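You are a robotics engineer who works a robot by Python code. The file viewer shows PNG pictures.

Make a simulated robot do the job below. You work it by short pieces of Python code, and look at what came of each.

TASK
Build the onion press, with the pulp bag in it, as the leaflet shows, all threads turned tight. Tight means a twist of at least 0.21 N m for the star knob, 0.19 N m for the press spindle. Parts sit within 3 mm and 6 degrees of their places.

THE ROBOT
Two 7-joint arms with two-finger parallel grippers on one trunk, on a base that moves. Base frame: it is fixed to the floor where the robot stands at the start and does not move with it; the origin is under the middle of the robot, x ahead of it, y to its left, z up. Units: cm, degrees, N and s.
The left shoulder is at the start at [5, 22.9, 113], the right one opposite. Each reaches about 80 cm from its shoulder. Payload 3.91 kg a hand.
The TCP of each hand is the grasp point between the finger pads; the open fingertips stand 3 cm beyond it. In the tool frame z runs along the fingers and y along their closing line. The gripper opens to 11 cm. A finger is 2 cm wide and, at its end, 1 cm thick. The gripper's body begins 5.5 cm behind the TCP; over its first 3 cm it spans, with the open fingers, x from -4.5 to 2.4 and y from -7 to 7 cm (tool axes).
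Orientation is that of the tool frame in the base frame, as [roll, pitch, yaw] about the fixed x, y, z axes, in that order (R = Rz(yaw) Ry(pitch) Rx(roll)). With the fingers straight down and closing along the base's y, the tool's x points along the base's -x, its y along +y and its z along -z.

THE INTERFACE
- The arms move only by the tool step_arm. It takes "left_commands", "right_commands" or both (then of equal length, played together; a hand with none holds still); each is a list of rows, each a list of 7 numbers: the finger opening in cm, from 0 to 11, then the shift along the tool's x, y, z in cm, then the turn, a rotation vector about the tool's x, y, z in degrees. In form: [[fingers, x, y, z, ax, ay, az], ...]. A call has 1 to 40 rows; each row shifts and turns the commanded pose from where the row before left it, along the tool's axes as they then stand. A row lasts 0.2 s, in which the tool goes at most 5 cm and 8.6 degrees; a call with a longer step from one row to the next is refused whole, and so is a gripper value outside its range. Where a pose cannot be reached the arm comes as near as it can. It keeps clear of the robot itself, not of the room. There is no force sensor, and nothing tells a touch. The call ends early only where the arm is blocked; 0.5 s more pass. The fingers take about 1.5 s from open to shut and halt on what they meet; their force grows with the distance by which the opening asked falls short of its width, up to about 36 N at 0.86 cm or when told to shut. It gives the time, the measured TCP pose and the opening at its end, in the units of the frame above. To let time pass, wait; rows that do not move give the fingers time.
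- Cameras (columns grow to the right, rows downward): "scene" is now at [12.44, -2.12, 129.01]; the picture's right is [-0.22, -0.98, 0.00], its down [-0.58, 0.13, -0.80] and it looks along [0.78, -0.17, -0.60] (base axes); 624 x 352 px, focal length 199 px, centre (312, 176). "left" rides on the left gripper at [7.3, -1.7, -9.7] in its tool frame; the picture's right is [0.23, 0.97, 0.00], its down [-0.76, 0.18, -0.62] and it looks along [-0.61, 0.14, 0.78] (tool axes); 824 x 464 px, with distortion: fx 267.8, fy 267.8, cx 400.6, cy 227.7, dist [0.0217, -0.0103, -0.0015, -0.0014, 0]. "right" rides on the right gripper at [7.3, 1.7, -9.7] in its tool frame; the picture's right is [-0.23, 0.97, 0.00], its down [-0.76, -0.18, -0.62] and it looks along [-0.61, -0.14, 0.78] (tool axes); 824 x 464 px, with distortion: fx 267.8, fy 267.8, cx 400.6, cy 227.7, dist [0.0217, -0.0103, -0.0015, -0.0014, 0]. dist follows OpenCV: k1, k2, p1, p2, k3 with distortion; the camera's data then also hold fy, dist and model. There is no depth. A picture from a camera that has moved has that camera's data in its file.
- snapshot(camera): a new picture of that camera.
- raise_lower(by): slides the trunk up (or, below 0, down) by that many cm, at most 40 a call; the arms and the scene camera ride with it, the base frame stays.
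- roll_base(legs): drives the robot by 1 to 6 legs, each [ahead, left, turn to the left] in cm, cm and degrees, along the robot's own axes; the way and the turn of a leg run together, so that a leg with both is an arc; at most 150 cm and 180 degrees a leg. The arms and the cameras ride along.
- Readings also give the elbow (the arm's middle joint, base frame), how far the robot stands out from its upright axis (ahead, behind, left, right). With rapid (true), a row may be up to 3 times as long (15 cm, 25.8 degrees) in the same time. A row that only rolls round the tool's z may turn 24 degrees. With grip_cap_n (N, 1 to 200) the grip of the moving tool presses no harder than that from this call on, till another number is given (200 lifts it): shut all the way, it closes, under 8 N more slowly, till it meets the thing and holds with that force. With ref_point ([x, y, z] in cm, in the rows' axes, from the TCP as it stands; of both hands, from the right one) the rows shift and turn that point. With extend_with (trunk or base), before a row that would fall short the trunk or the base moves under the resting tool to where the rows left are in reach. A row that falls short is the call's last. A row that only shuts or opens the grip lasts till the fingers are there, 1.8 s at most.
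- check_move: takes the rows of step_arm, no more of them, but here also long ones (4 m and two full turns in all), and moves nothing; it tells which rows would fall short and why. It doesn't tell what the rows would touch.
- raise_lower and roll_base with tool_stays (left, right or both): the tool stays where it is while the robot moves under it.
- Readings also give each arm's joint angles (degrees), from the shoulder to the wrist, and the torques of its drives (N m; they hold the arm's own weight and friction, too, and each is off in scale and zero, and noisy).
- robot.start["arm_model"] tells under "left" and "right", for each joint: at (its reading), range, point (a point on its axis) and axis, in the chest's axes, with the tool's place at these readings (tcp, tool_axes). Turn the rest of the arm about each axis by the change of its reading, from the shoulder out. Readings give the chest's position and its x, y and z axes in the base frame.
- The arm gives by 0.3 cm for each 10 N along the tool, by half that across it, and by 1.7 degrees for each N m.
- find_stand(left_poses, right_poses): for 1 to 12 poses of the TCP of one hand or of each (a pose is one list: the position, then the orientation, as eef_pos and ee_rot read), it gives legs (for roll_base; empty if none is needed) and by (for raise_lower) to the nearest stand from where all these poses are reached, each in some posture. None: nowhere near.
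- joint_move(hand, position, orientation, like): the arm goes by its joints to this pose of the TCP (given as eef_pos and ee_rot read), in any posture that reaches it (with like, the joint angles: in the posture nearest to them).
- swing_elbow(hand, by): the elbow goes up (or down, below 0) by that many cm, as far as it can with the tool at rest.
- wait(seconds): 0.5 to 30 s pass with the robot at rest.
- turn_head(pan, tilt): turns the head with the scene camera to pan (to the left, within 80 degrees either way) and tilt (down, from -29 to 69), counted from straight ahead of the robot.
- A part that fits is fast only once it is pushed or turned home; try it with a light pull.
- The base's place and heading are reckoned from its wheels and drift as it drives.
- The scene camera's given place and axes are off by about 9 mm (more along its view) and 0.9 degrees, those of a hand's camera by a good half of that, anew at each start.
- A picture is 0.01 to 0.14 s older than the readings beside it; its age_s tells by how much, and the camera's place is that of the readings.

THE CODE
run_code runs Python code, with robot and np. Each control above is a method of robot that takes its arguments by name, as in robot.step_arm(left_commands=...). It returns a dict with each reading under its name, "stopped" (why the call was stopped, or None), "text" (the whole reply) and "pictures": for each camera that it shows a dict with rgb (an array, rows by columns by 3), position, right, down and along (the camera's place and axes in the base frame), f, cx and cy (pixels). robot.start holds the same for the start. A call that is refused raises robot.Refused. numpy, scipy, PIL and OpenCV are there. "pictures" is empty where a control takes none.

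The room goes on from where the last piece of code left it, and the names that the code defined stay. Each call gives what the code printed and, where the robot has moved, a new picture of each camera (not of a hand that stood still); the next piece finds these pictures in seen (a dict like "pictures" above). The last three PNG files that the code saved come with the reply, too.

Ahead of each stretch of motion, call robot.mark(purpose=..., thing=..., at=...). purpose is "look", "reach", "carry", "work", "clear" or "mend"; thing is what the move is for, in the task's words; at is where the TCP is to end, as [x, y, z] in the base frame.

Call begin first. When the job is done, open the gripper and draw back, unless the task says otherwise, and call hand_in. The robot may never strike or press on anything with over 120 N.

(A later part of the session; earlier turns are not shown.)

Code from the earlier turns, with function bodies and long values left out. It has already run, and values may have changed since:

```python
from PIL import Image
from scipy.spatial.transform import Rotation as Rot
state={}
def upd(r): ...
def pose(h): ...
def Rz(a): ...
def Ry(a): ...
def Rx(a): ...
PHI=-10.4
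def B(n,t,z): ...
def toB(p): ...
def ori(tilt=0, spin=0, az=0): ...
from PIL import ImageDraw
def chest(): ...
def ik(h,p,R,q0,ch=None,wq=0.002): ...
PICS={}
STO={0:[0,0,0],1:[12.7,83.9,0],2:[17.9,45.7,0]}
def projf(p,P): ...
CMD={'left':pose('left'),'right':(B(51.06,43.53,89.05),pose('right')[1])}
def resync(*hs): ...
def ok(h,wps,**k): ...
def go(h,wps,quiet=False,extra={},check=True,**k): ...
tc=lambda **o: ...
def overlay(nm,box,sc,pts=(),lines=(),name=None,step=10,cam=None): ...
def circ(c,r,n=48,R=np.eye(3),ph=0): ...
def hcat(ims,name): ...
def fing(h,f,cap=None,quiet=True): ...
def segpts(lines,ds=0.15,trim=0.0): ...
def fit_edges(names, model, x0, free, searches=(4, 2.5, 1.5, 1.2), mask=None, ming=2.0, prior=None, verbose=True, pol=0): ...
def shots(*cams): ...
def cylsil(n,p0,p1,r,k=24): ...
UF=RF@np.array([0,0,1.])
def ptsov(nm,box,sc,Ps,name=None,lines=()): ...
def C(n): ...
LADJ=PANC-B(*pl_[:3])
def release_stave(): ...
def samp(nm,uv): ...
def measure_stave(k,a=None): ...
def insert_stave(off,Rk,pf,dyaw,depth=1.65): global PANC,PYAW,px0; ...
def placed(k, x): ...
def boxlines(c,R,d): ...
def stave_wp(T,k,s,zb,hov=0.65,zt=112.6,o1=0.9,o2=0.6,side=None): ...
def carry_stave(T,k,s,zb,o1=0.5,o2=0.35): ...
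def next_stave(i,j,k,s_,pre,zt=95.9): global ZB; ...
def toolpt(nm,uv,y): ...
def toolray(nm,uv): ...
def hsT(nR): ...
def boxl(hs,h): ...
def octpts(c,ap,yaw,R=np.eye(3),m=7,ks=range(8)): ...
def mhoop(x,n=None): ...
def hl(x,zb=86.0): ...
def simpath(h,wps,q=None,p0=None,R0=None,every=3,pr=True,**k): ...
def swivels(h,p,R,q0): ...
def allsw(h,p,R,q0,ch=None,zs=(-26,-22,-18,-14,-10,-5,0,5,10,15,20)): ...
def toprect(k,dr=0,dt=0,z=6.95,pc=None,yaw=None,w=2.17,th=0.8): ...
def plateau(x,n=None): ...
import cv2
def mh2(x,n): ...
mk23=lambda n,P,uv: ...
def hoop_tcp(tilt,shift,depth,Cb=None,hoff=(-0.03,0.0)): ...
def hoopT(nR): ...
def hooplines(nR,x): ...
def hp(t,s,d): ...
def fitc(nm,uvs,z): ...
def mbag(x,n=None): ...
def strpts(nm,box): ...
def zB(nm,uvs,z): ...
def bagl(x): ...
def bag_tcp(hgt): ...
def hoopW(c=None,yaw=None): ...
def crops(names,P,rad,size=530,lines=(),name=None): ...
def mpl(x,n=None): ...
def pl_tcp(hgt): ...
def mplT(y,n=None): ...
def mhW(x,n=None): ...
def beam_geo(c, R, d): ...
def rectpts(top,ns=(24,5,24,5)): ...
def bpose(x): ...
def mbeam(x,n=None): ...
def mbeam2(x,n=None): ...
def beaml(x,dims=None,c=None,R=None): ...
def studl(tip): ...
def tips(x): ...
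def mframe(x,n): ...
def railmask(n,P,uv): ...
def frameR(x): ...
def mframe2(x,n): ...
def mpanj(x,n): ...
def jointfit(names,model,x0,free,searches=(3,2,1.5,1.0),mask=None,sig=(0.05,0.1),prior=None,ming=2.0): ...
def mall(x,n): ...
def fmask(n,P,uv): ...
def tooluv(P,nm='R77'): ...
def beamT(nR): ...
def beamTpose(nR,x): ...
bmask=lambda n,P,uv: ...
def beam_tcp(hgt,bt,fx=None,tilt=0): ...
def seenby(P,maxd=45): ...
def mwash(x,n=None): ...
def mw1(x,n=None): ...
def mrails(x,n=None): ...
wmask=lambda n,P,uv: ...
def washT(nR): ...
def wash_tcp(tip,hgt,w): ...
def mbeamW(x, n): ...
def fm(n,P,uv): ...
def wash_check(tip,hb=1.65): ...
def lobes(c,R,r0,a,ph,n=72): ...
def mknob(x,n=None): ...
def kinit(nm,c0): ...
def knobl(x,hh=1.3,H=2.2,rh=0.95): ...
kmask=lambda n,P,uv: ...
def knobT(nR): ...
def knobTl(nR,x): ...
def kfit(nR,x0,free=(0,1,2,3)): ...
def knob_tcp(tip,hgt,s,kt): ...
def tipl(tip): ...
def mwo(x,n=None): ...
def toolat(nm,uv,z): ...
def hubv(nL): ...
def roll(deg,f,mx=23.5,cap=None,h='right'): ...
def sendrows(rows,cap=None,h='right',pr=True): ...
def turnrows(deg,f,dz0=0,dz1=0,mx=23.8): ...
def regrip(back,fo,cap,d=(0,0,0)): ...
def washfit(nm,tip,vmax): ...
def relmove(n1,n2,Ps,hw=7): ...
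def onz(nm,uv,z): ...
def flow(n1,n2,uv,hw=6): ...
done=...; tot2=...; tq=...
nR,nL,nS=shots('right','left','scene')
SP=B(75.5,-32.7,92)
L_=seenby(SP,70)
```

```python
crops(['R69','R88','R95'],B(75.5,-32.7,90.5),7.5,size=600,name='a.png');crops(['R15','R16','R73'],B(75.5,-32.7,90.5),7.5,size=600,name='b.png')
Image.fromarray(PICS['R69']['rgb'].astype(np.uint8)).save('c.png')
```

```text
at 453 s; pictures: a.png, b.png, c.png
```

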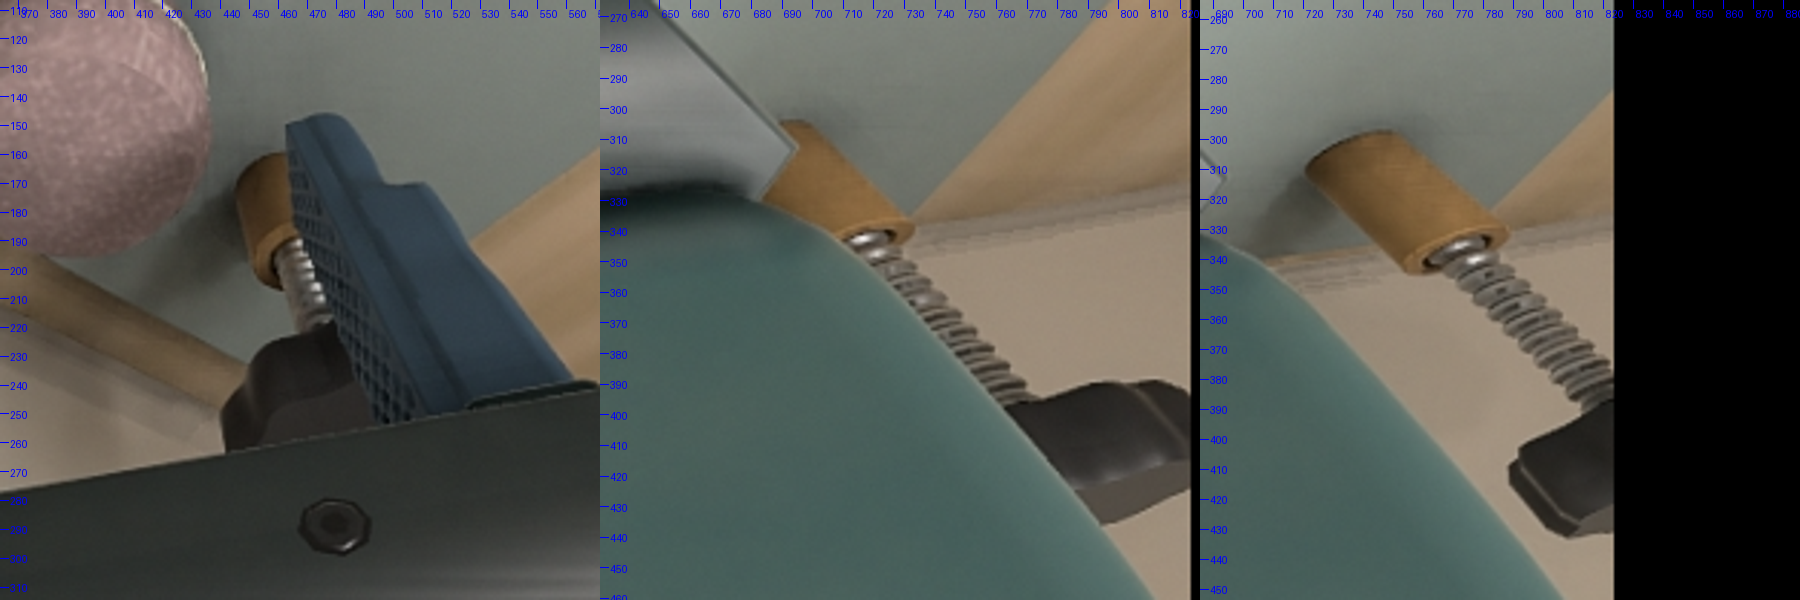

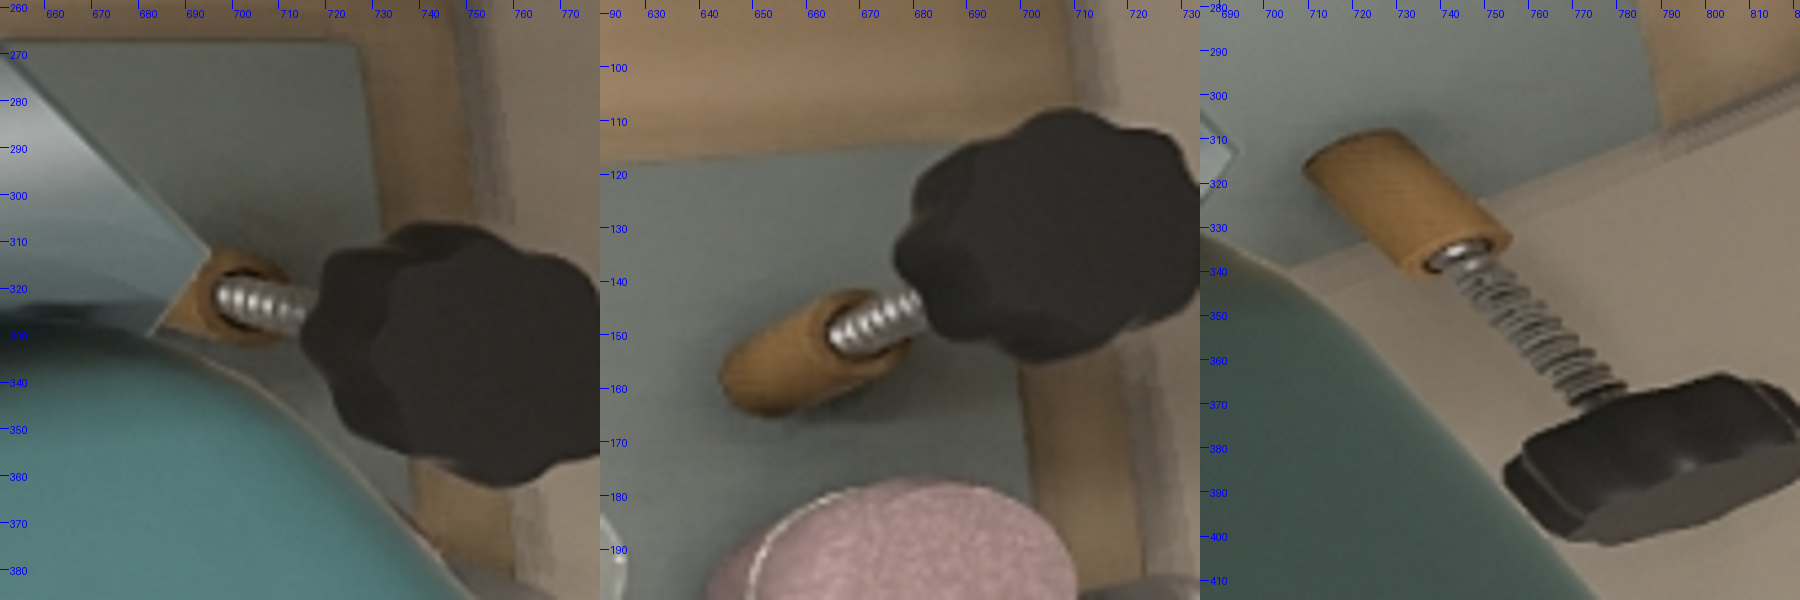

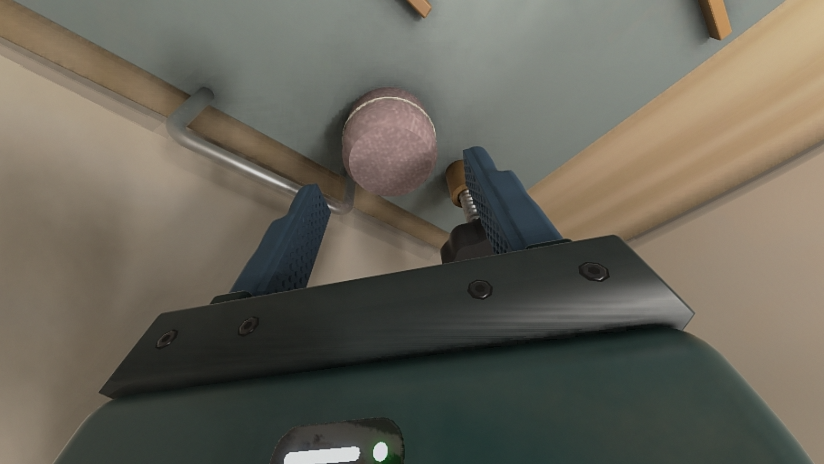

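```python
print(tc(R15=(702,321.7),R16=(669.5,148.5),R73=(743.7,336),R95=(770,336),R88=(718,343)))
print(tc(R15=(757,338),R16=(712,130),R73=(798,389)))
print([ (n,PICS[n]['stand']) for n in ['R15','R16','R73','R95','R88','R69','R120','R45']])
crops(['R120','L16','R45'],B(75.5,-32.7,90.5),7.5,size=600,name='a.png');crops(['S133','R94','R74'],B(75.5,-32.7,90.5),7.5,size=600,name='b.png')
```

```text
(array([ 75.519, -32.4  ,  89.16 ]), [0.11, 0.16, 0.06, 0.09, 0.18])
(array([ 75.331, -32.424,  95.16 ]), [0.25, 0.16, 0.34])
[('R15', 4), ('R16', 4), ('R73', 7), ('R95', 7), ('R88', 7), ('R69', 7), ('R120', 7), ('R45', 6)]
at 453 s; pictures: a.png, b.png
```

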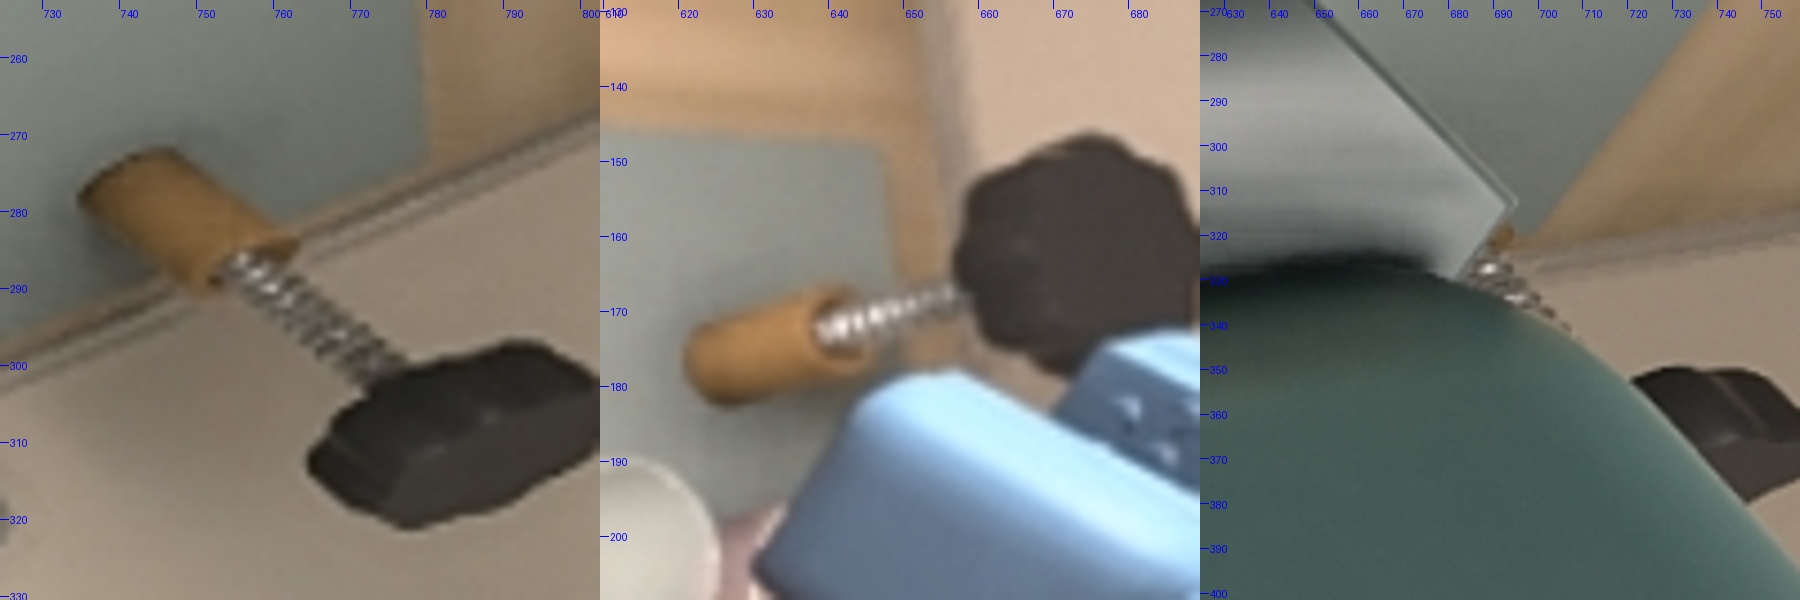

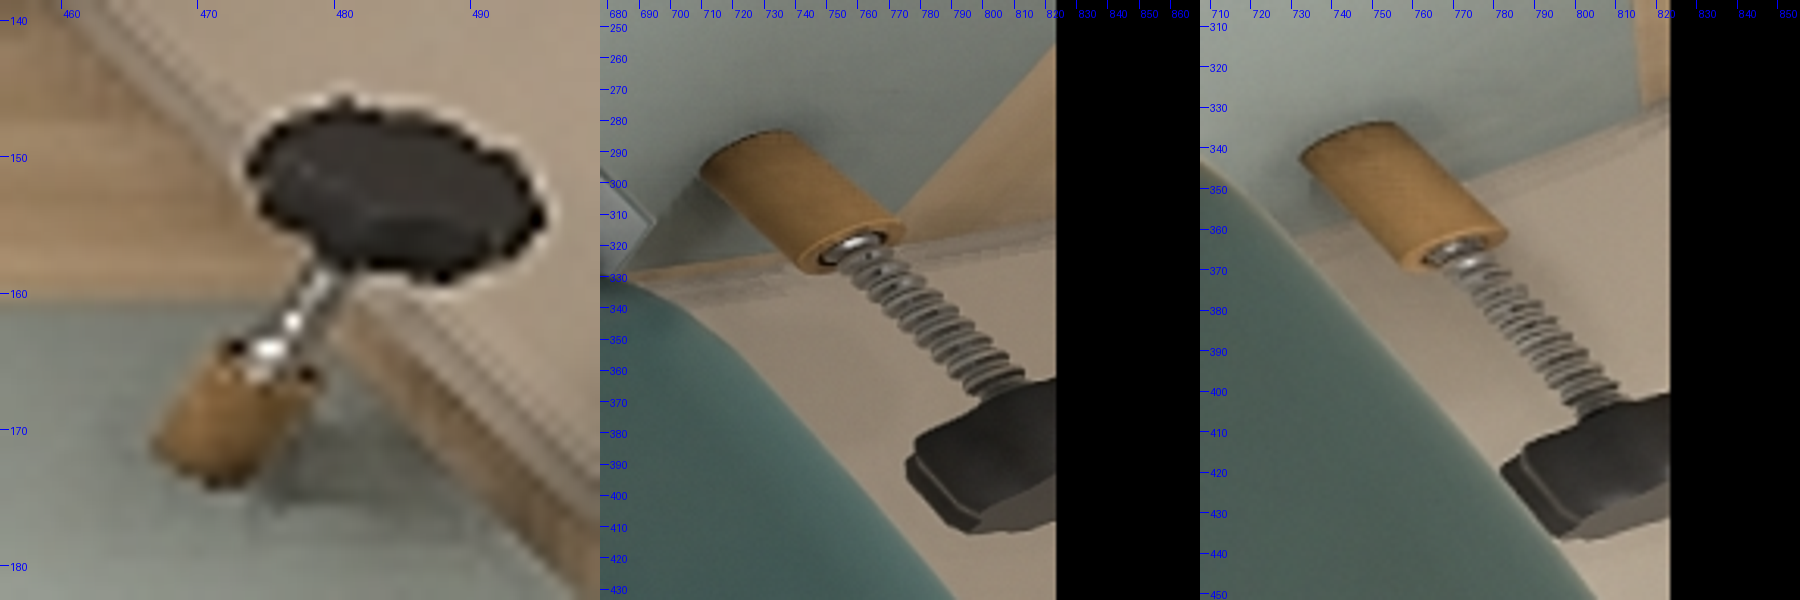

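```python
def rect(nm,c,rad,px=500,gain=3.0):
    g=np.linspace(-rad,rad,px);TT,NN=np.meshgrid(-g,-g)
    P=np.array(c)[None]+np.outer(NN.ravel(),B(1,0,0))+np.outer(TT.ravel(),B(0,1,0))
    uv=projf(C(nm),P).astype(np.float32).reshape(px,px,2)
    im=cv2.remap(PICS[nm]['rgb'].astype(np.uint8),uv[...,0],uv[...,1],cv2.INTER_CUBIC)
    im=Image.fromarray(np.clip(im*gain,0,255).astype(np.uint8));d=ImageDraw.Draw(im)
    for r_ in(1,2,3): k=r_/rad*px/2;d.ellipse([px/2-k,px/2-k,px/2+k,px/2+k],outline=(0,255,0))
    return im
hcat([rect(n_,B(75.35,-32.42,95.16),4) for n_ in('R15','R16','L16')],'a.png')
```

```text
at 453 s; pictures: a.png
```

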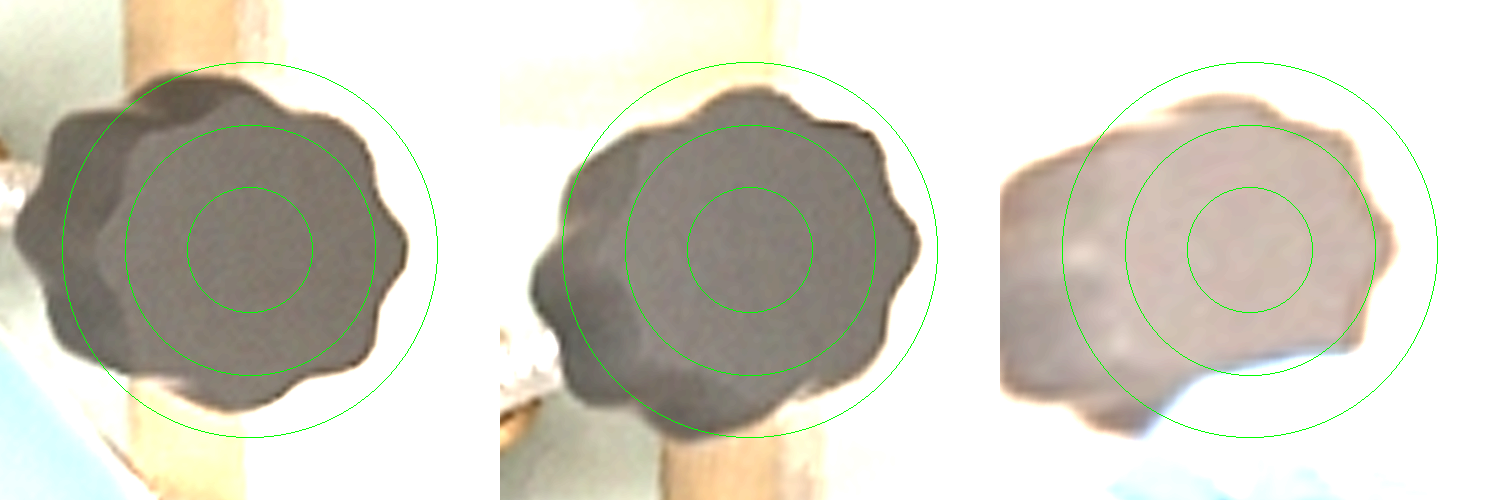

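```python
def lob8(c,R,r0,a,ph,n=96):
    th=np.linspace(0,2*np.pi,n+1);r=r0+a*np.cos(8*(th-np.radians(ph)));return c+(R@np.array([r*np.cos(th),r*np.sin(th),0*th])).T
RB=Rz(PHI)
def knobsil(nm,top,R,r0,a,ph,th,down):
    # silhouette points of a lobed prism in picture nm; down: unit vector from top to bottom
    c=C(nm);A=lob8(top,R,r0,a,ph,96);Bm=A+down*th
    ua,ub=projf(c,A),projf(c,Bm);S=8;o=np.minimum(ua.min(0),ub.min(0))-3;sz=((np.maximum(ua.max(0),ub.max(0))+3-o)*S).astype(int)
    m=np.zeros(sz[::-1],np.uint8);f=lambda u:np.round((u-o)*S).astype(np.int32)
    cv2.fillPoly(m,[f(ua)],1);cv2.fillPoly(m,[f(ub)],1)
    for i in range(96): cv2.fillConvexPoly(m,f(np.array([ua[i],ua[i+1],ub[i+1],ub[i]])),1)
    dt=cv2.distanceTransform(m,cv2.DIST_L2,3);g=lambda u:dt[f(u)[:,1],f(u)[:,0]]<2.6
    return g((ua[1:]+ua[:-1])/2),g((ub[1:]+ub[:-1])/2)
SIL={}
def mspin(x,n):
    top=B(*x[:3]);base=B(x[7],x[8],86.0);ax=(top-base)/np.linalg.norm(top-base);R=Rot.align_vectors([ax],[[0,0,1]])[0].as_matrix()@RB
    if n not in SIL: SIL[n]=knobsil(n,top,R,x[3],x[4],x[5],x[6],-ax)
    A=lob8(top,R,x[3],x[4],x[5]);P1,T1=segpts([A]);P2,T2=segpts([A-ax*x[6]]);m1,m2=SIL[n]
    P3,T3=cylsil(n,B(x[7],x[8],86.2),B(x[7],x[8],x[10]-0.1),x[9],12);P4,T4=segpts([circ(B(x[7],x[8],x[10]),x[9],24)])
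    return np.vstack([P1[m1],P2[m2],P3,P4]),np.vstack([T1[m1],T2[m2],T3,T4])
names=['R15','R16','R73','R120','R94','R74','R95','R88','R45','R69']
x0=[75.35,-32.42,95.16,2.35,0.15,1,1.4,75.52,-32.4,1.15,89.16]
mk=lambda n,P,uv:railmask(n,P,uv)&((n!='R69')|(uv[:,0]<460))
xs,D=jointfit(names,mspin,x0,list(range(11)),mask=mk,sig=(0.1,0.15));SIL.clear()
xs,D=jointfit(names,mspin,xs,list(range(11)),mask=mk,sig=(0.1,0.15),searches=(1.5,1.0))
ims=[]
for n_ in('R16','R73','R94'):
    u,v=projf(C(n_),B(75.4,-32.4,91))[0].astype(int);ims.append(ptsov(n_,(u-65,v-65,u+65,v+65),4.6,mspin(xs,n_)[0]))
hcat(ims,'a.png')
```

```text
[75.457, -32.44, 95.155, 2.412, 0.14, 0.617, 1.572, 75.453, -32.454, 1.163, 89.168] {'R15': (102, 0.15), 'R16': (133, 0.13), 'R73': (126, 0.13), 'R120': (139, 0.16), 'R94': (86, 0.13), 'R74': (93, 0.13), 'R95': (78, 0.15), 'R88': (63, 0.12), 'R45': (43, 0.15), 'R69': (36, 0.19)}
sd [0.068, 0.092, 0.061, 0.011, 0.008, 0.435, 0.015, 0.071, 0.094, 0.007, 0.073]
[75.464, -32.446, 95.156, 2.409, 0.136, 0.645, 1.577, 75.458, -32.46, 1.162, 89.161] {'R15': (102, 0.18), 'R16': (137, 0.18), 'R73': (129, 0.15), 'R120': (140, 0.16), 'R94': (89, 0.12), 'R74': (96, 0.15), 'R95': (79, 0.16), 'R88': (61, 0.14), 'R45': (42, 0.16), 'R69': (36, 0.2)}
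sd [0.068, 0.092, 0.061, 0.011, 0.008, 0.443, 0.016, 0.071, 0.094, 0.007, 0.073]
at 453 s; pictures: a.png
```

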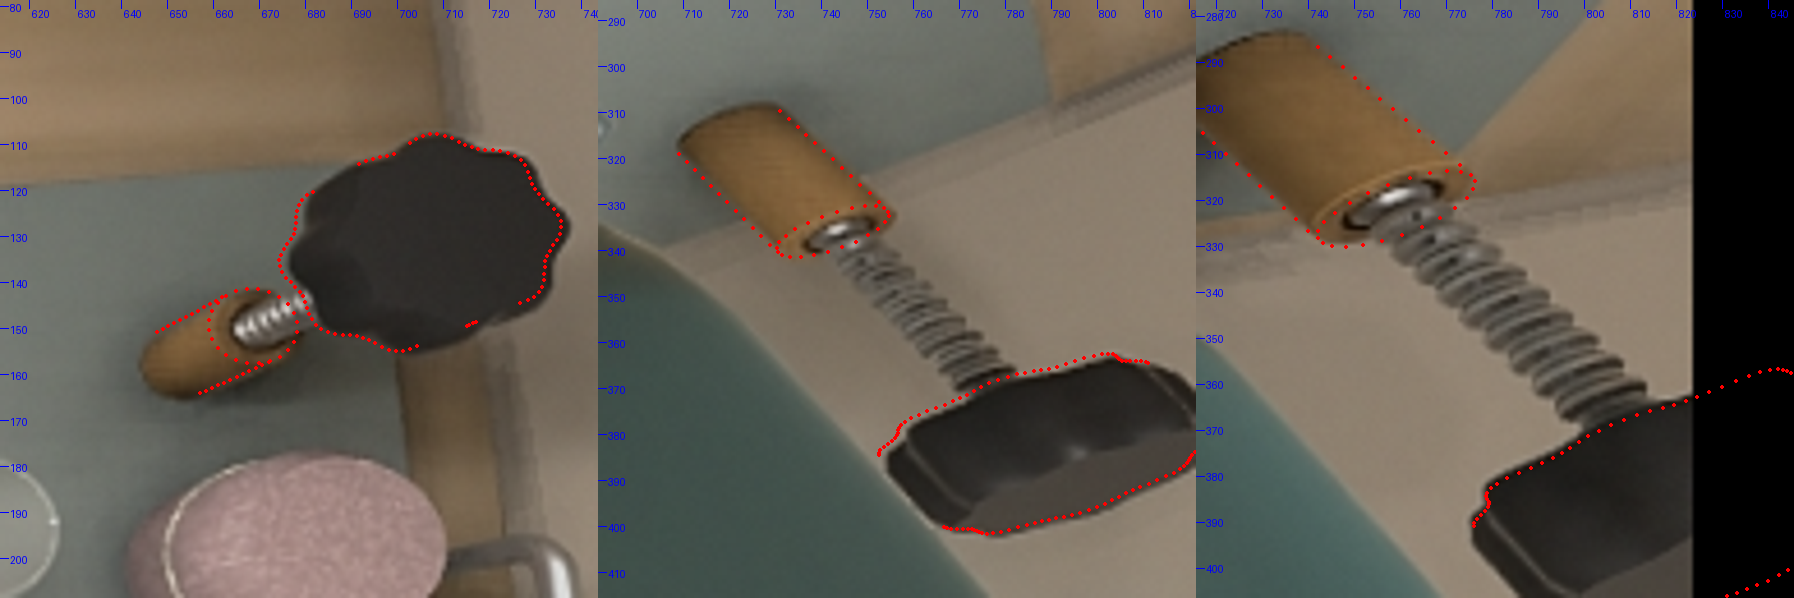

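```python
print(state['text'] if 'text' in state else '')
print({k:v for k,v in state.items() if k not in('text','pictures')})
def P6(p,R): return [float(x) for x in p]+[float(x) for x in Rot.from_matrix(R).as_euler('xyz',degrees=True)]
for s in (112.5,157.5,202.5,247.5,292.5,337.5):
    r_=robot.find_stand(right_poses=[P6(B(75.46,-32.45,96.35),ori(0,s)),P6(B(75.46,-32.45,101),ori(0,s))]);print(s,r_['text'])
```

```text
{'stopped': None, 'time': 452.8, 'left_eef_pos': [51.42, 44.52, 105.7], 'left_ee_rot': [180.0, -78.1, -85.3], 'left_finger_gap': 10.85, 'left_joint angles': [131.2, 112.9, -134.6, 118.7, -29.9, 65.1, -81.8], 'left_joint torques': [3.48, -6.36, 6.45, 2.33, 0.97, -0.13, -0.1], 'left_elbow': [21.2, 72.07, 108.73], 'right_eef_pos': [50.85, 14.45, 111.5], 'right_ee_rot': [178.9, -1.4, 29.1], 'right_finger_gap': 2.83, 'right_joint angles': [122.1, 15.3, -99.5, 103.0, -61.6, 83.1, 44.7], 'right_joint torques': [10.79, 1.54, 4.65, -2.42, 0.14, -0.64, 0.42], 'right_elbow': [40.05, -13.42, 132.91], 'trunk travel left (down, up)': [-39.1, 11.2], 'robot x, y, heading': [14.4, 20.54, -9.9], 'stands out': [45.7, 29.5, 58.1, 34.6], 'chest position': [14.63, 20.53, 117.13], 'chest axes': [[0.9854, -0.1701, 0.0], [0.1701, 0.9854, 0.0004], [0.0, -0.0004, 1.0]], 'head pan, tilt': [0.0, 42.1], 'left hand out of reach, approached as far as the arm can': 'row 2 (row 2: joint 7 at its end (1 is at the shoulder); short by 1.0 cm and 2.0 degrees)', "left joints allow a turn about the tool's z of": [110.0, -280.0], "right joints allow a turn about the tool's z of": [170.0, -220.0], 'stopped in leg 1': "the robot was blocked (the scanner: something stands in the base's way); the commanded pose is now the measured one"}
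112.5 legs: [[-7.5, -30.0, 0.0], [0.0, 0.0, 60.0]]
by: 0.0
157.5 legs: [[-7.5, -30.0, 0.0], [0.0, 0.0, 60.0]]
by: 0.0
202.5 legs: [[-7.5, -30.0, 0.0], [0.0, 0.0, 60.0]]
by: 0.0
247.5 legs: [[-7.5, -30.0, 0.0], [0.0, 0.0, 60.0]]
by: 0.0
292.5 legs: [[-7.5, -30.0, 0.0], [0.0, 0.0, 60.0]]
by: 0.0
337.5 legs: [[-7.5, -30.0, 0.0], [0.0, 0.0, 60.0]]
by: 0.0
at 453 s; pictures: scene
```

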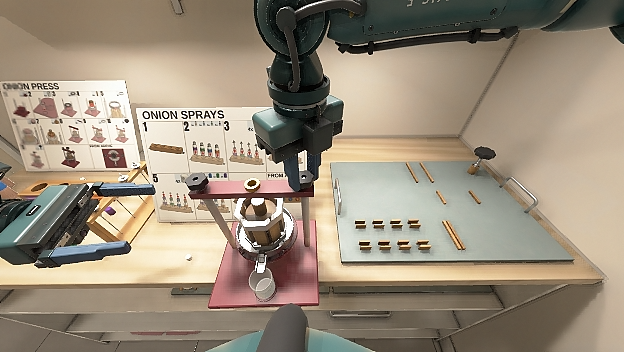

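```python
c0,CR0=chest()
def vch(dn,dt,th,dz=0):
    bc=np.array([14.4,20.54,0]);R=Rz(th)
    return bc+B(dn,dt,dz)+R@(c0-bc),R@CR0
q0=np.array([88.8, 6.8, -110.7, 41.5, -74.8, 75.5, 37.0])
for dn,dt,th in((0,-15,0),(0,-20,0),(0,-25,0),(0.7,-20,0),(0.7,-25,0),(-2,-15,10),(-2,-20,10),(-4.5,-15,20),(-4.5,-20,20),(-7,-15,30),(-7.5,-15,45),(-7.5,-20,45),(-7.5,-15,60)):
    ch=vch(dn,dt,th);out=[]
    for z in(96.3,100.5):
        q,e,el,wr=ik('right',B(75.46,-32.45,z),ori(0,157.5),q0,ch);out.append((q.round(0).tolist(),round(e,2),el.round(0).tolist()))
    sh=toB(ch[0]+ch[1]@np.array([5,-22.9,0]))
    print(dn,dt,th,'sh',sh.round(1),'d',round(np.hypot(75.46-sh[0],-32.45-sh[1]),1),out)
print(STO)
```

```text
0 -15 0 sh [ 15.9 -15.  117.1] d 62.0 [([89.0, 20.0, -109.0, 8.0, -72.0, 86.0, 10.0], 0.78, [46.0, -24.0, 116.0]), ([94.0, 20.0, -109.0, 8.0, -72.0, 90.0, 10.0], 0.8, [46.0, -24.0, 118.0])]
0 -20 0 sh [ 15.9 -20.  117.1] d 60.8 [([91.0, 21.0, -109.0, 19.0, -72.0, 85.0, 20.0], 0.0, [46.0, -29.0, 117.0]), ([95.0, 21.0, -109.0, 18.0, -72.0, 89.0, 20.0], 0.0, [46.0, -29.0, 119.0])]
0 -25 0 sh [ 15.9 -25.  117.1] d 60.0 [([93.0, 21.0, -110.0, 29.0, -72.0, 84.0, 30.0], 0.0, [46.0, -34.0, 118.0]), ([97.0, 21.0, -110.0, 29.0, -72.0, 88.0, 29.0], 0.0, [45.0, -34.0, 120.0])]
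0.7 -20 0 sh [ 16.6 -20.  117.1] d 60.1 [([93.0, 26.0, -110.0, 28.0, -72.0, 84.0, 24.0], 0.0, [46.0, -31.0, 118.0]), ([97.0, 25.0, -110.0, 28.0, -72.0, 88.0, 24.0], 0.0, [45.0, -31.0, 120.0])]
0.7 -25 0 sh [ 16.6 -25.  117.1] d 59.3 [([94.0, 24.0, -110.0, 35.0, -73.0, 83.0, 32.0], 0.0, [46.0, -36.0, 119.0]), ([98.0, 24.0, -110.0, 35.0, -72.0, 87.0, 32.0], 0.0, [46.0, -36.0, 121.0])]
-2 -15 10 sh [ 17.8 -13.7 117.1] d 60.6 [([92.0, 39.0, -110.0, 22.0, -72.0, 85.0, 15.0], 0.0, [46.0, -27.0, 117.0]), ([97.0, 39.0, -110.0, 22.0, -73.0, 89.0, 15.0], 0.0, [46.0, -27.0, 119.0])]
-2 -20 10 sh [ 17.8 -18.7 117.1] d 59.3 [([95.0, 41.0, -111.0, 36.0, -73.0, 83.0, 26.0], 0.0, [46.0, -33.0, 119.0]), ([99.0, 40.0, -111.0, 36.0, -73.0, 87.0, 26.0], 0.0, [45.0, -33.0, 120.0])]
-4.5 -15 20 sh [ 18.9 -11.8 117.1] d 60.2 [([94.0, 53.0, -111.0, 27.0, -73.0, 84.0, 16.0], 0.0, [46.0, -27.0, 118.0]), ([99.0, 53.0, -112.0, 27.0, -75.0, 89.0, 16.0], 0.0, [46.0, -27.0, 120.0])]
-4.5 -20 20 sh [ 18.9 -16.8 117.1] d 58.7 [([97.0, 55.0, -113.0, 40.0, -74.0, 82.0, 26.0], 0.0, [46.0, -33.0, 119.0]), ([102.0, 54.0, -113.0, 40.0, -76.0, 87.0, 27.0], 0.0, [45.0, -33.0, 120.0])]
-7 -15 30 sh [ 19.6  -9.2 117.1] d 60.5 [([94.0, 64.0, -111.0, 24.0, -73.0, 85.0, 11.0], 0.0, [46.0, -25.0, 117.0]), ([101.0, 64.0, -113.0, 23.0, -77.0, 89.0, 12.0], 0.0, [46.0, -25.0, 119.0])]
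-7.5 -15 45 sh [ 23.   -4.5 117.1] d 59.5 [([97.0, 90.0, -103.0, 34.0, -85.0, 87.0, 12.0], 0.0, [46.0, -25.0, 117.0]), ([104.0, 90.0, -96.0, 34.0, -97.0, 94.0, 11.0], 0.0, [46.0, -25.0, 117.0])]
-7.5 -20 45 sh [ 23.   -9.5 117.1] d 57.3 [([96.0, 93.0, -100.0, 48.0, -88.0, 87.0, 23.0], 0.0, [45.0, -31.0, 117.0]), ([101.0, 93.0, -94.0, 48.0, -95.0, 95.0, 23.0], 0.0, [46.0, -31.0, 117.0])]
-7.5 -15 60 sh [ 25.4   1.1 117.1] d 60.2 [([82.0, 107.0, -100.0, 27.0, -73.0, 84.0, 2.0], 0.0, [48.0, -20.0, 118.0]), ([74.0, 108.0, -86.0, 27.0, -79.0, 90.0, 2.0], 0.0, [48.0, -20.0, 119.0])]
{0: [0, 0, 0], 1: [12.7, 83.9, 0], 2: [17.9, 45.7, 0], 3: [20.13, 45.93, 0], 4: [8.06, 6.44, 0], 5: [-1.67, 31.46, 0], 6: [13.22, 12.77, 0], 7: [14.4, 20.57, 0]}
at 453 s; pictures: none, as the robot has not moved
```

```python
robot.mark(purpose='clear',thing='second star knob',at=[float(x) for x in CMD['right'][0]+B(0,0,4)])
r=sendrows([[4.2,0,0,0,0,0,0]])
p,R=CMD['right'];RS=ori(0,293.1)
Tq=B(74.4,-10.6,102.5)
wps=[(p+UF*4,R,4.6),(B(56,8,113),ori(0,255),6),(Tq,RS,6.8)]
o=simpath('right',wps,blend=2);print(ok('right',wps,blend=2))
```

```text
t 453.4 gap 4.19 q [122.2, 15.3, -99.5, 103.0, -61.5, 83.0, 45.3] tau [10.42, 1.94, 4.55, -2.4, -0.14, -0.04, -0.08] err [0.11  0.196 0.133] [-0.042  0.041  0.216] z 111.63
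0 [ 47.4  23.1 113.2] q [123.  16. -98. 102. -60.  85.  44.] e 0.0 el [ 41.4  -6.5 133.6]
3 [ 51.   16.7 114.4] q [121.  26. -97. 101. -62.  91.  19.] e 0.0 el [ 40.7 -11.7 131.7]
6 [ 56.6   7.8 112.5] q [116.  37. -99.  96. -69.  95. -17.] e 0.0 el [ 39.6 -16.8 128.2]
9 [ 63.8   0.1 108.6] q [ 109.   40. -101.   81.  -76.   94.  -50.] e 0.0 el [ 39.9 -18.  125.1]
12 [ 71.   -7.2 104.4] q [ 102.   35. -102.   55.  -79.   91.  -86.] e 0.0 el [ 42.2 -15.7 122.3]
14 [ 74.4 -10.6 102.5] q [  98.   27. -102.   33.  -79.   91. -107.] e 0.0 el [ 44.4 -12.  120.6]
True
at 453 s; pictures: scene, right
```

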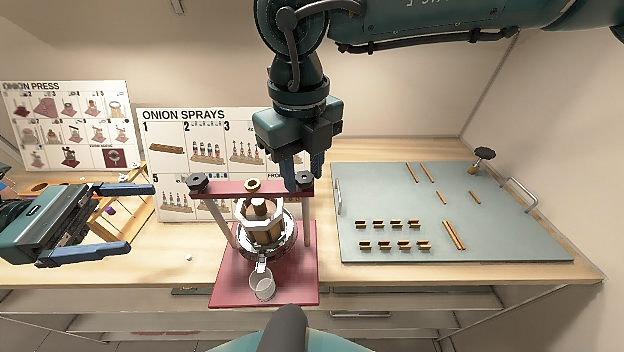

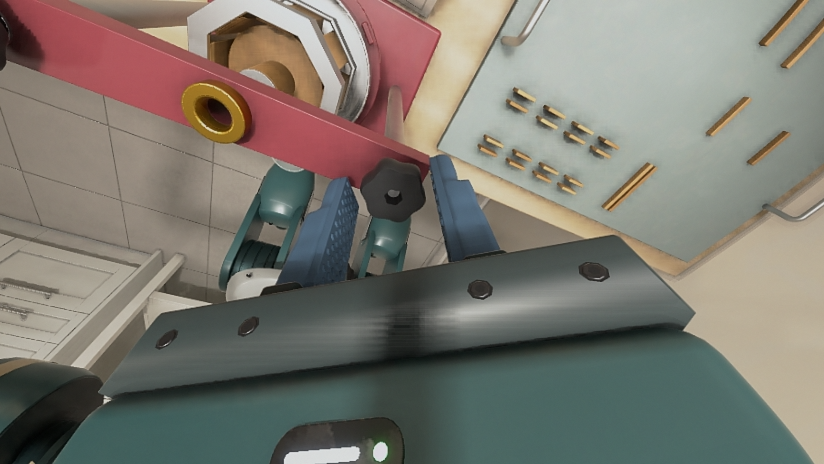

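```python
nK,=shots('right')
wps=[(p+UF*5,R,4.6),(B(56,8,113.5),ori(0,255),6),(Tq,RS,6.8)]
robot.mark(purpose='reach',thing='press spindle',at=[float(x) for x in B(75.46,-32.45,96.3)])
r=go('right',wps,blend=2)
print(r['stands out'],r['robot x, y, heading'],r['chest position'])
nR,nS=shots('right','scene')
```

```text
shots ['R134']
t 456.9 stopped None
right pos [71.22, -23.99, 102.42] B [ 74.381 -10.739 102.42 ] rot [-179.7, -0.2, 102.7] gap 6.79 q [97.0, 26.4, -100.2, 31.9, -80.6, 91.8, -107.4] tau [15.53, -0.68, 2.23, -0.01, -0.11, -0.12, 0.03] elbowB [ 44.322 -11.488 120.16 ]
  err B [-0.019 -0.139 -0.08 ] [ 0.3    0.2   -0.001]
[69.6, 29.5, 58.2, 40.9] [14.4, 20.54, -9.9] [14.72, 20.51, 117.08]
shots ['R135', 'S135']
at 457 s; pictures: scene, right
```

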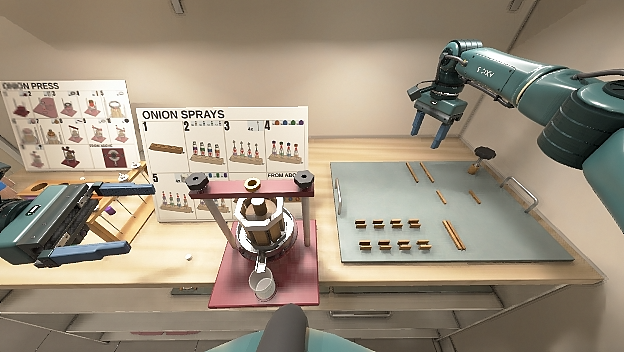

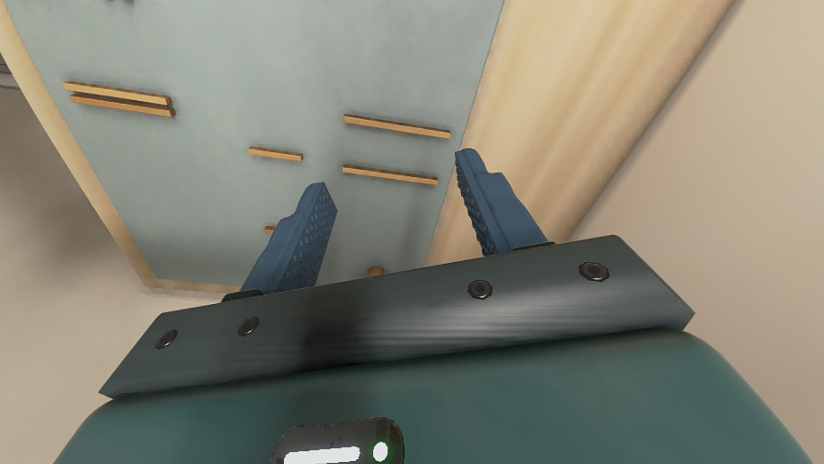

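```python
r=upd(robot.roll_base(legs=[[0.35,-21.8,0]],tool_stays='left'));print(r['text'])
xy=r['robot x, y, heading'];STAND=8;STO[8]=[xy[0],xy[1],0];resync()
print(toB(np.array([xy[0],xy[1],0])),toB(pose('right')[0]),toB(pose('left')[0]))
nR,nL,nS=shots('right','left','scene')
```

```text
time: 461.7
left_eef_pos: [51.52, 44.54, 105.59]
left_ee_rot: [179.9, -78.1, -85.1]
left_finger_gap: 10.85
left_joint angles: [132.6, 102.3, -134.3, 69.5, -20.4, 103.1, -98.2]
left_joint torques: [4.31, -9.62, 6.48, 1.39, 1.09, 0.13, -0.15]
left_elbow: [22.31, 51.53, 112.82]
right_eef_pos: [67.99, -45.36, 102.39]
right_ee_rot: [-179.8, -0.1, 102.7]
right_finger_gap: 6.79
right_joint angles: [97.1, 26.5, -100.2, 32.3, -80.7, 91.8, -107.1]
right_joint torques: [15.61, -0.57, 2.8, -0.39, -0.02, -0.05, -0.03]
right_elbow: [38.42, -41.04, 120.27]
trunk travel left (down, up): [-39.0, 11.3]
robot x, y, heading: [11.19, -0.89, -9.7]
stands out: [69.6, 29.5, 74.4, 41.0]
chest position: [11.27, -1.07, 117.01]
chest axes: [[0.9858, -0.1681, 0.0], [0.1681, 0.9858, 0.0003], [-0.0001, -0.0003, 1.0]]
head pan, tilt: [0.0, 42.1]
[11.167  1.145  0.   ] [ 75.061 -32.341 102.39 ] [ 42.633  53.109 105.59 ]
shots ['R136', 'L136', 'S136']
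at 462 s; pictures: scene, right
```

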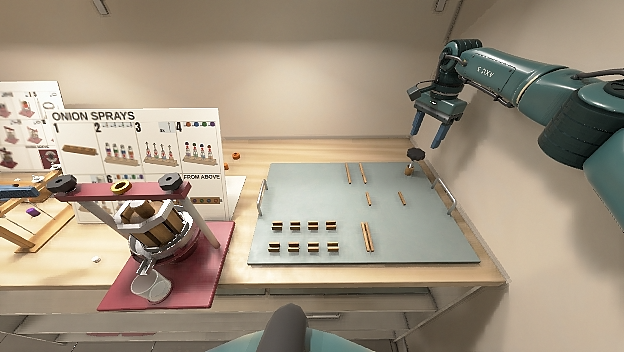

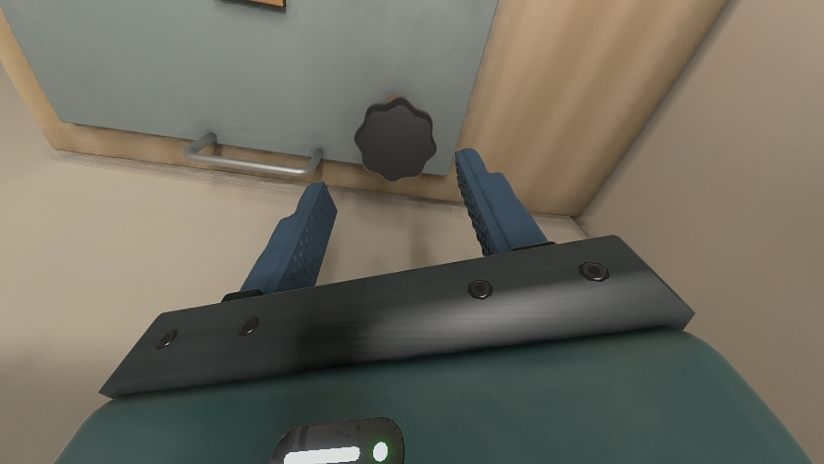

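```python
def mtop(x,n):
    top=B(*x[:3]);A=lob8(top,RB,x[3],x[4],x[5]);P1,T1=segpts([A]);P2,T2=segpts([A-np.array([0,0,x[6]])])
    if n not in SIL: SIL[n]=knobsil(n,top,RB,x[3],x[4],x[5],x[6],np.array([0,0,-1.]))
    m1,m2=SIL[n];return np.vstack([P1,P2[m2]]),np.vstack([T1,T2[m2]])
SIL.clear();x1=fit_edges([nR],mtop,xs[:7],[0,1,5],searches=(6,4,2.5,1.5,1.0));SIL.clear()
x1=fit_edges([nR],mtop,x1,[0,1,5],searches=(2,1.5,1.0))
x2=fit_edges([nR],mtop,x1,[0,1,3,4,5,6],searches=(1.5,1.0))
x3=fit_edges([nR],mtop,x1,[0,1,2,4,5,6],searches=(1.5,1.0))
ptsov(nR,(340,85,450,195),8,mtop(x2,nR)[0],'a.png')
p_,R_=PICS[nR]['tcp'];print(R_.T@(B(*x2[:3])-p_),toB(p_))
```

```text
[ 75.245 -31.935  95.156   2.409   0.136   0.681   1.577] {'R136': (119, 0.27)}
[ 75.246 -31.935  95.156   2.409   0.136   0.669   1.577] {'R136': (119, 0.25)}
[ 75.247 -31.946  95.156   2.41    0.148   0.747   1.879] {'R136': (120, 0.13)}
[ 75.246 -31.941  95.166   2.409   0.148   0.747   1.878] {'R136': (120, 0.13)}
[0.319 0.319 7.271] [ 75.096 -32.367 102.427]
at 462 s; pictures: a.png
```

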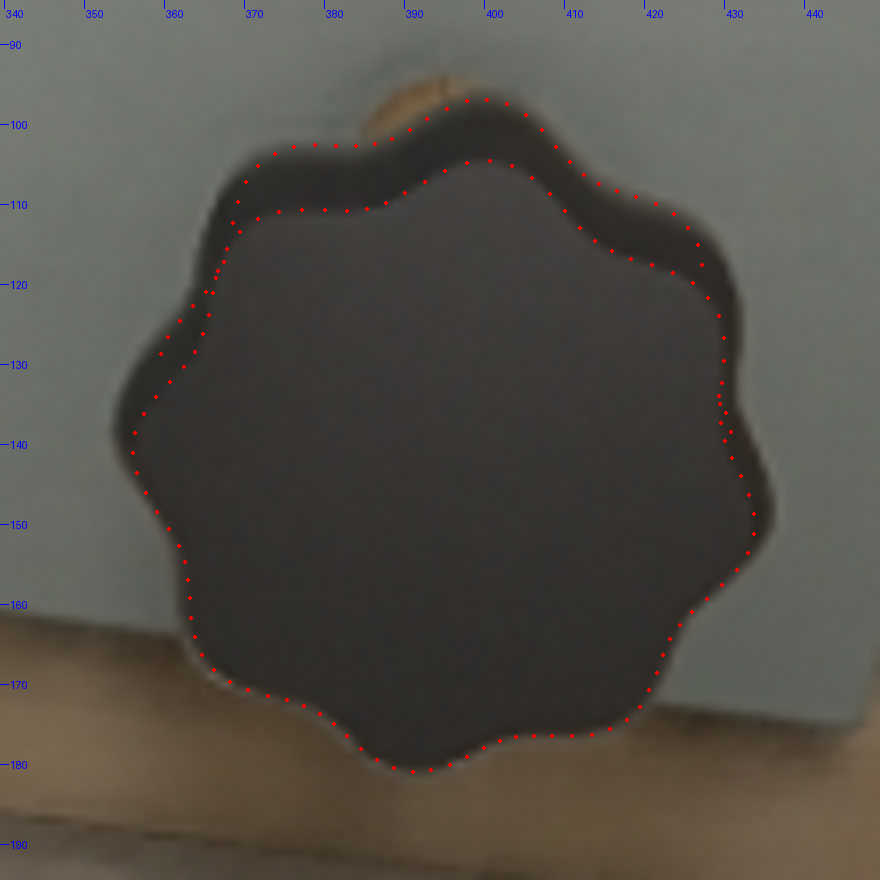

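```python
RS=ori(0,293.2);T=B(75.246,-31.94,95.7)-RS@np.array([0.1,0.05,0])
robot.mark(purpose='reach',thing='press spindle',at=[float(x) for x in T])
wps=[(T+B(0,0,3),RS,6.6),(T,RS,6.3)]
r=go('right',wps,v=2.0,blend=1);print(r['stands out'],r['chest position'])
nR,=shots('right')
SIL.clear();x4=fit_edges([nR],mtop,x2,[0,1,5],searches=(6,4,2.5,1.5,1.0),mask=lambda n,P,uv:railmask(n,P,uv));SIL.clear()
x4=fit_edges([nR],mtop,x4,[0,1,2,5],searches=(1.5,1.0),mask=lambda n,P,uv:railmask(n,P,uv))
p_,R_=PICS[nR]['tcp'];print(R_.T@(B(*x4[:3])-p_),toB(p_))
ptsov(nR,(300,120,480,290),5,mtop(x4,nR)[0],'a.png')
```

```text
t 463.2 stopped None
right pos [68.22, -45.07, 95.64] B [ 75.235 -32.015  95.64 ] rot [179.9, 0.1, 102.7] gap 6.33 q [90.6, 26.6, -100.2, 33.0, -81.4, 84.9, -106.4] tau [15.46, -0.47, 2.75, -0.46, 0.0, 0.05, -0.09] elbowB [ 45.251 -33.39  116.98 ]
  err B [-0.004  0.037 -0.06 ] [-0.1 -0.1  0.1]
[69.7, 29.5, 74.5, 41.0] [11.27, -1.04, 117.01]
shots ['R137']
[ 75.317 -31.837  95.156   2.41    0.148   0.891   1.879] {'R137': (116, 0.24)}
[ 75.321 -31.855  95.125   2.41    0.148   0.87    1.879] {'R137': (117, 0.14)}
[0.115 0.062 0.544] [ 75.308 -31.985  95.669]
at 463 s; pictures: scene, right, a.png
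```

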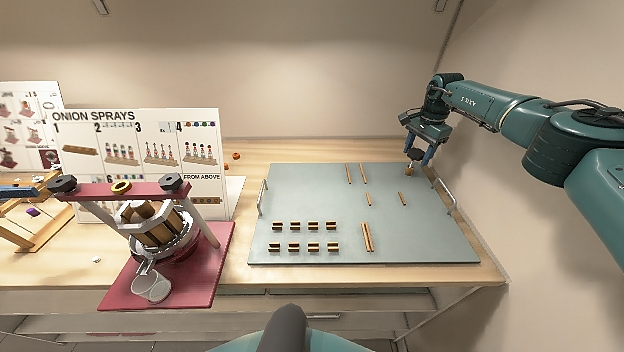

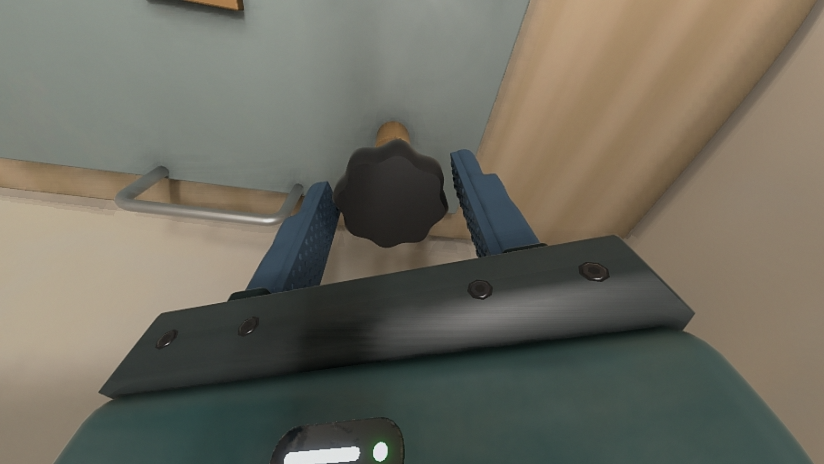

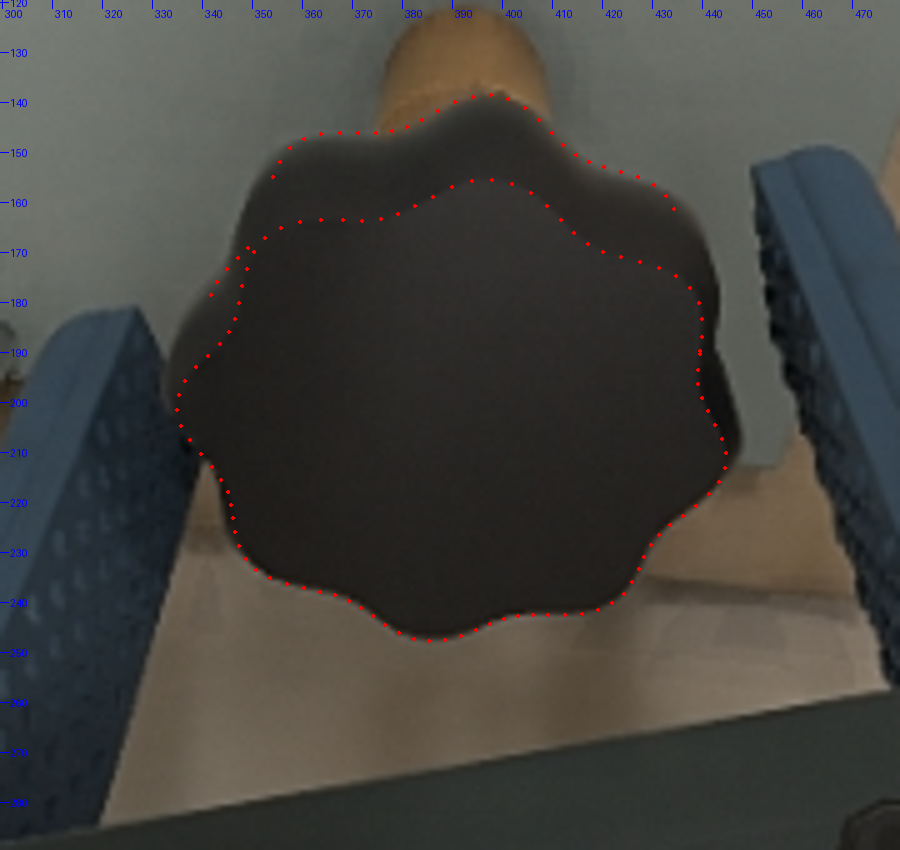

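```python
r=fing('right',0,cap=25);print(r['right_joint torques'])
nR,=shots('right')
def spT(nR):
    def mod(x,n=None):
        p_,R_=PICS[nR]['tcp'];R=R_@Ry(x[4])@Rx(x[5]);c=p_+R_@np.array(x[:3])
        return segpts([lob8(c,R,2.41,0.148,x[3])])
    return mod
def spTl(nR,x,L=9.1):
    p_,R_=PICS[nR]['tcp'];R=R_@Ry(x[4])@Rx(x[5]);c=p_+R_@np.array(x[:3])
    return [lob8(c,R,2.41,0.148,x[3]),circ(c+R[:,2]*L,0.6,24,R)]
smask=lambda n,P,uv:railmask(n,P,uv)&(uv[:,0]>350)&(uv[:,0]<425)
st=fit_edges([nR],spT(nR),[0.115,0.062,0.544,22.5,0,0],[0,1,2,3],searches=(3,2,1.5,1.0),mask=smask)
overlay(nR,(300,110,480,280),5,lines=spTl(nR,st),name='a.png')
```

```text
gap 4.93 t 464.3 None
[15.65, 0.12, 2.85, -0.61, -0.03, -0.04, -0.06]
shots ['R138']
[ 0.082  0.023  0.579 22.297  0.     0.   ] {'R138': (42, 0.12)}
at 464 s; pictures: scene, right, a.png
```

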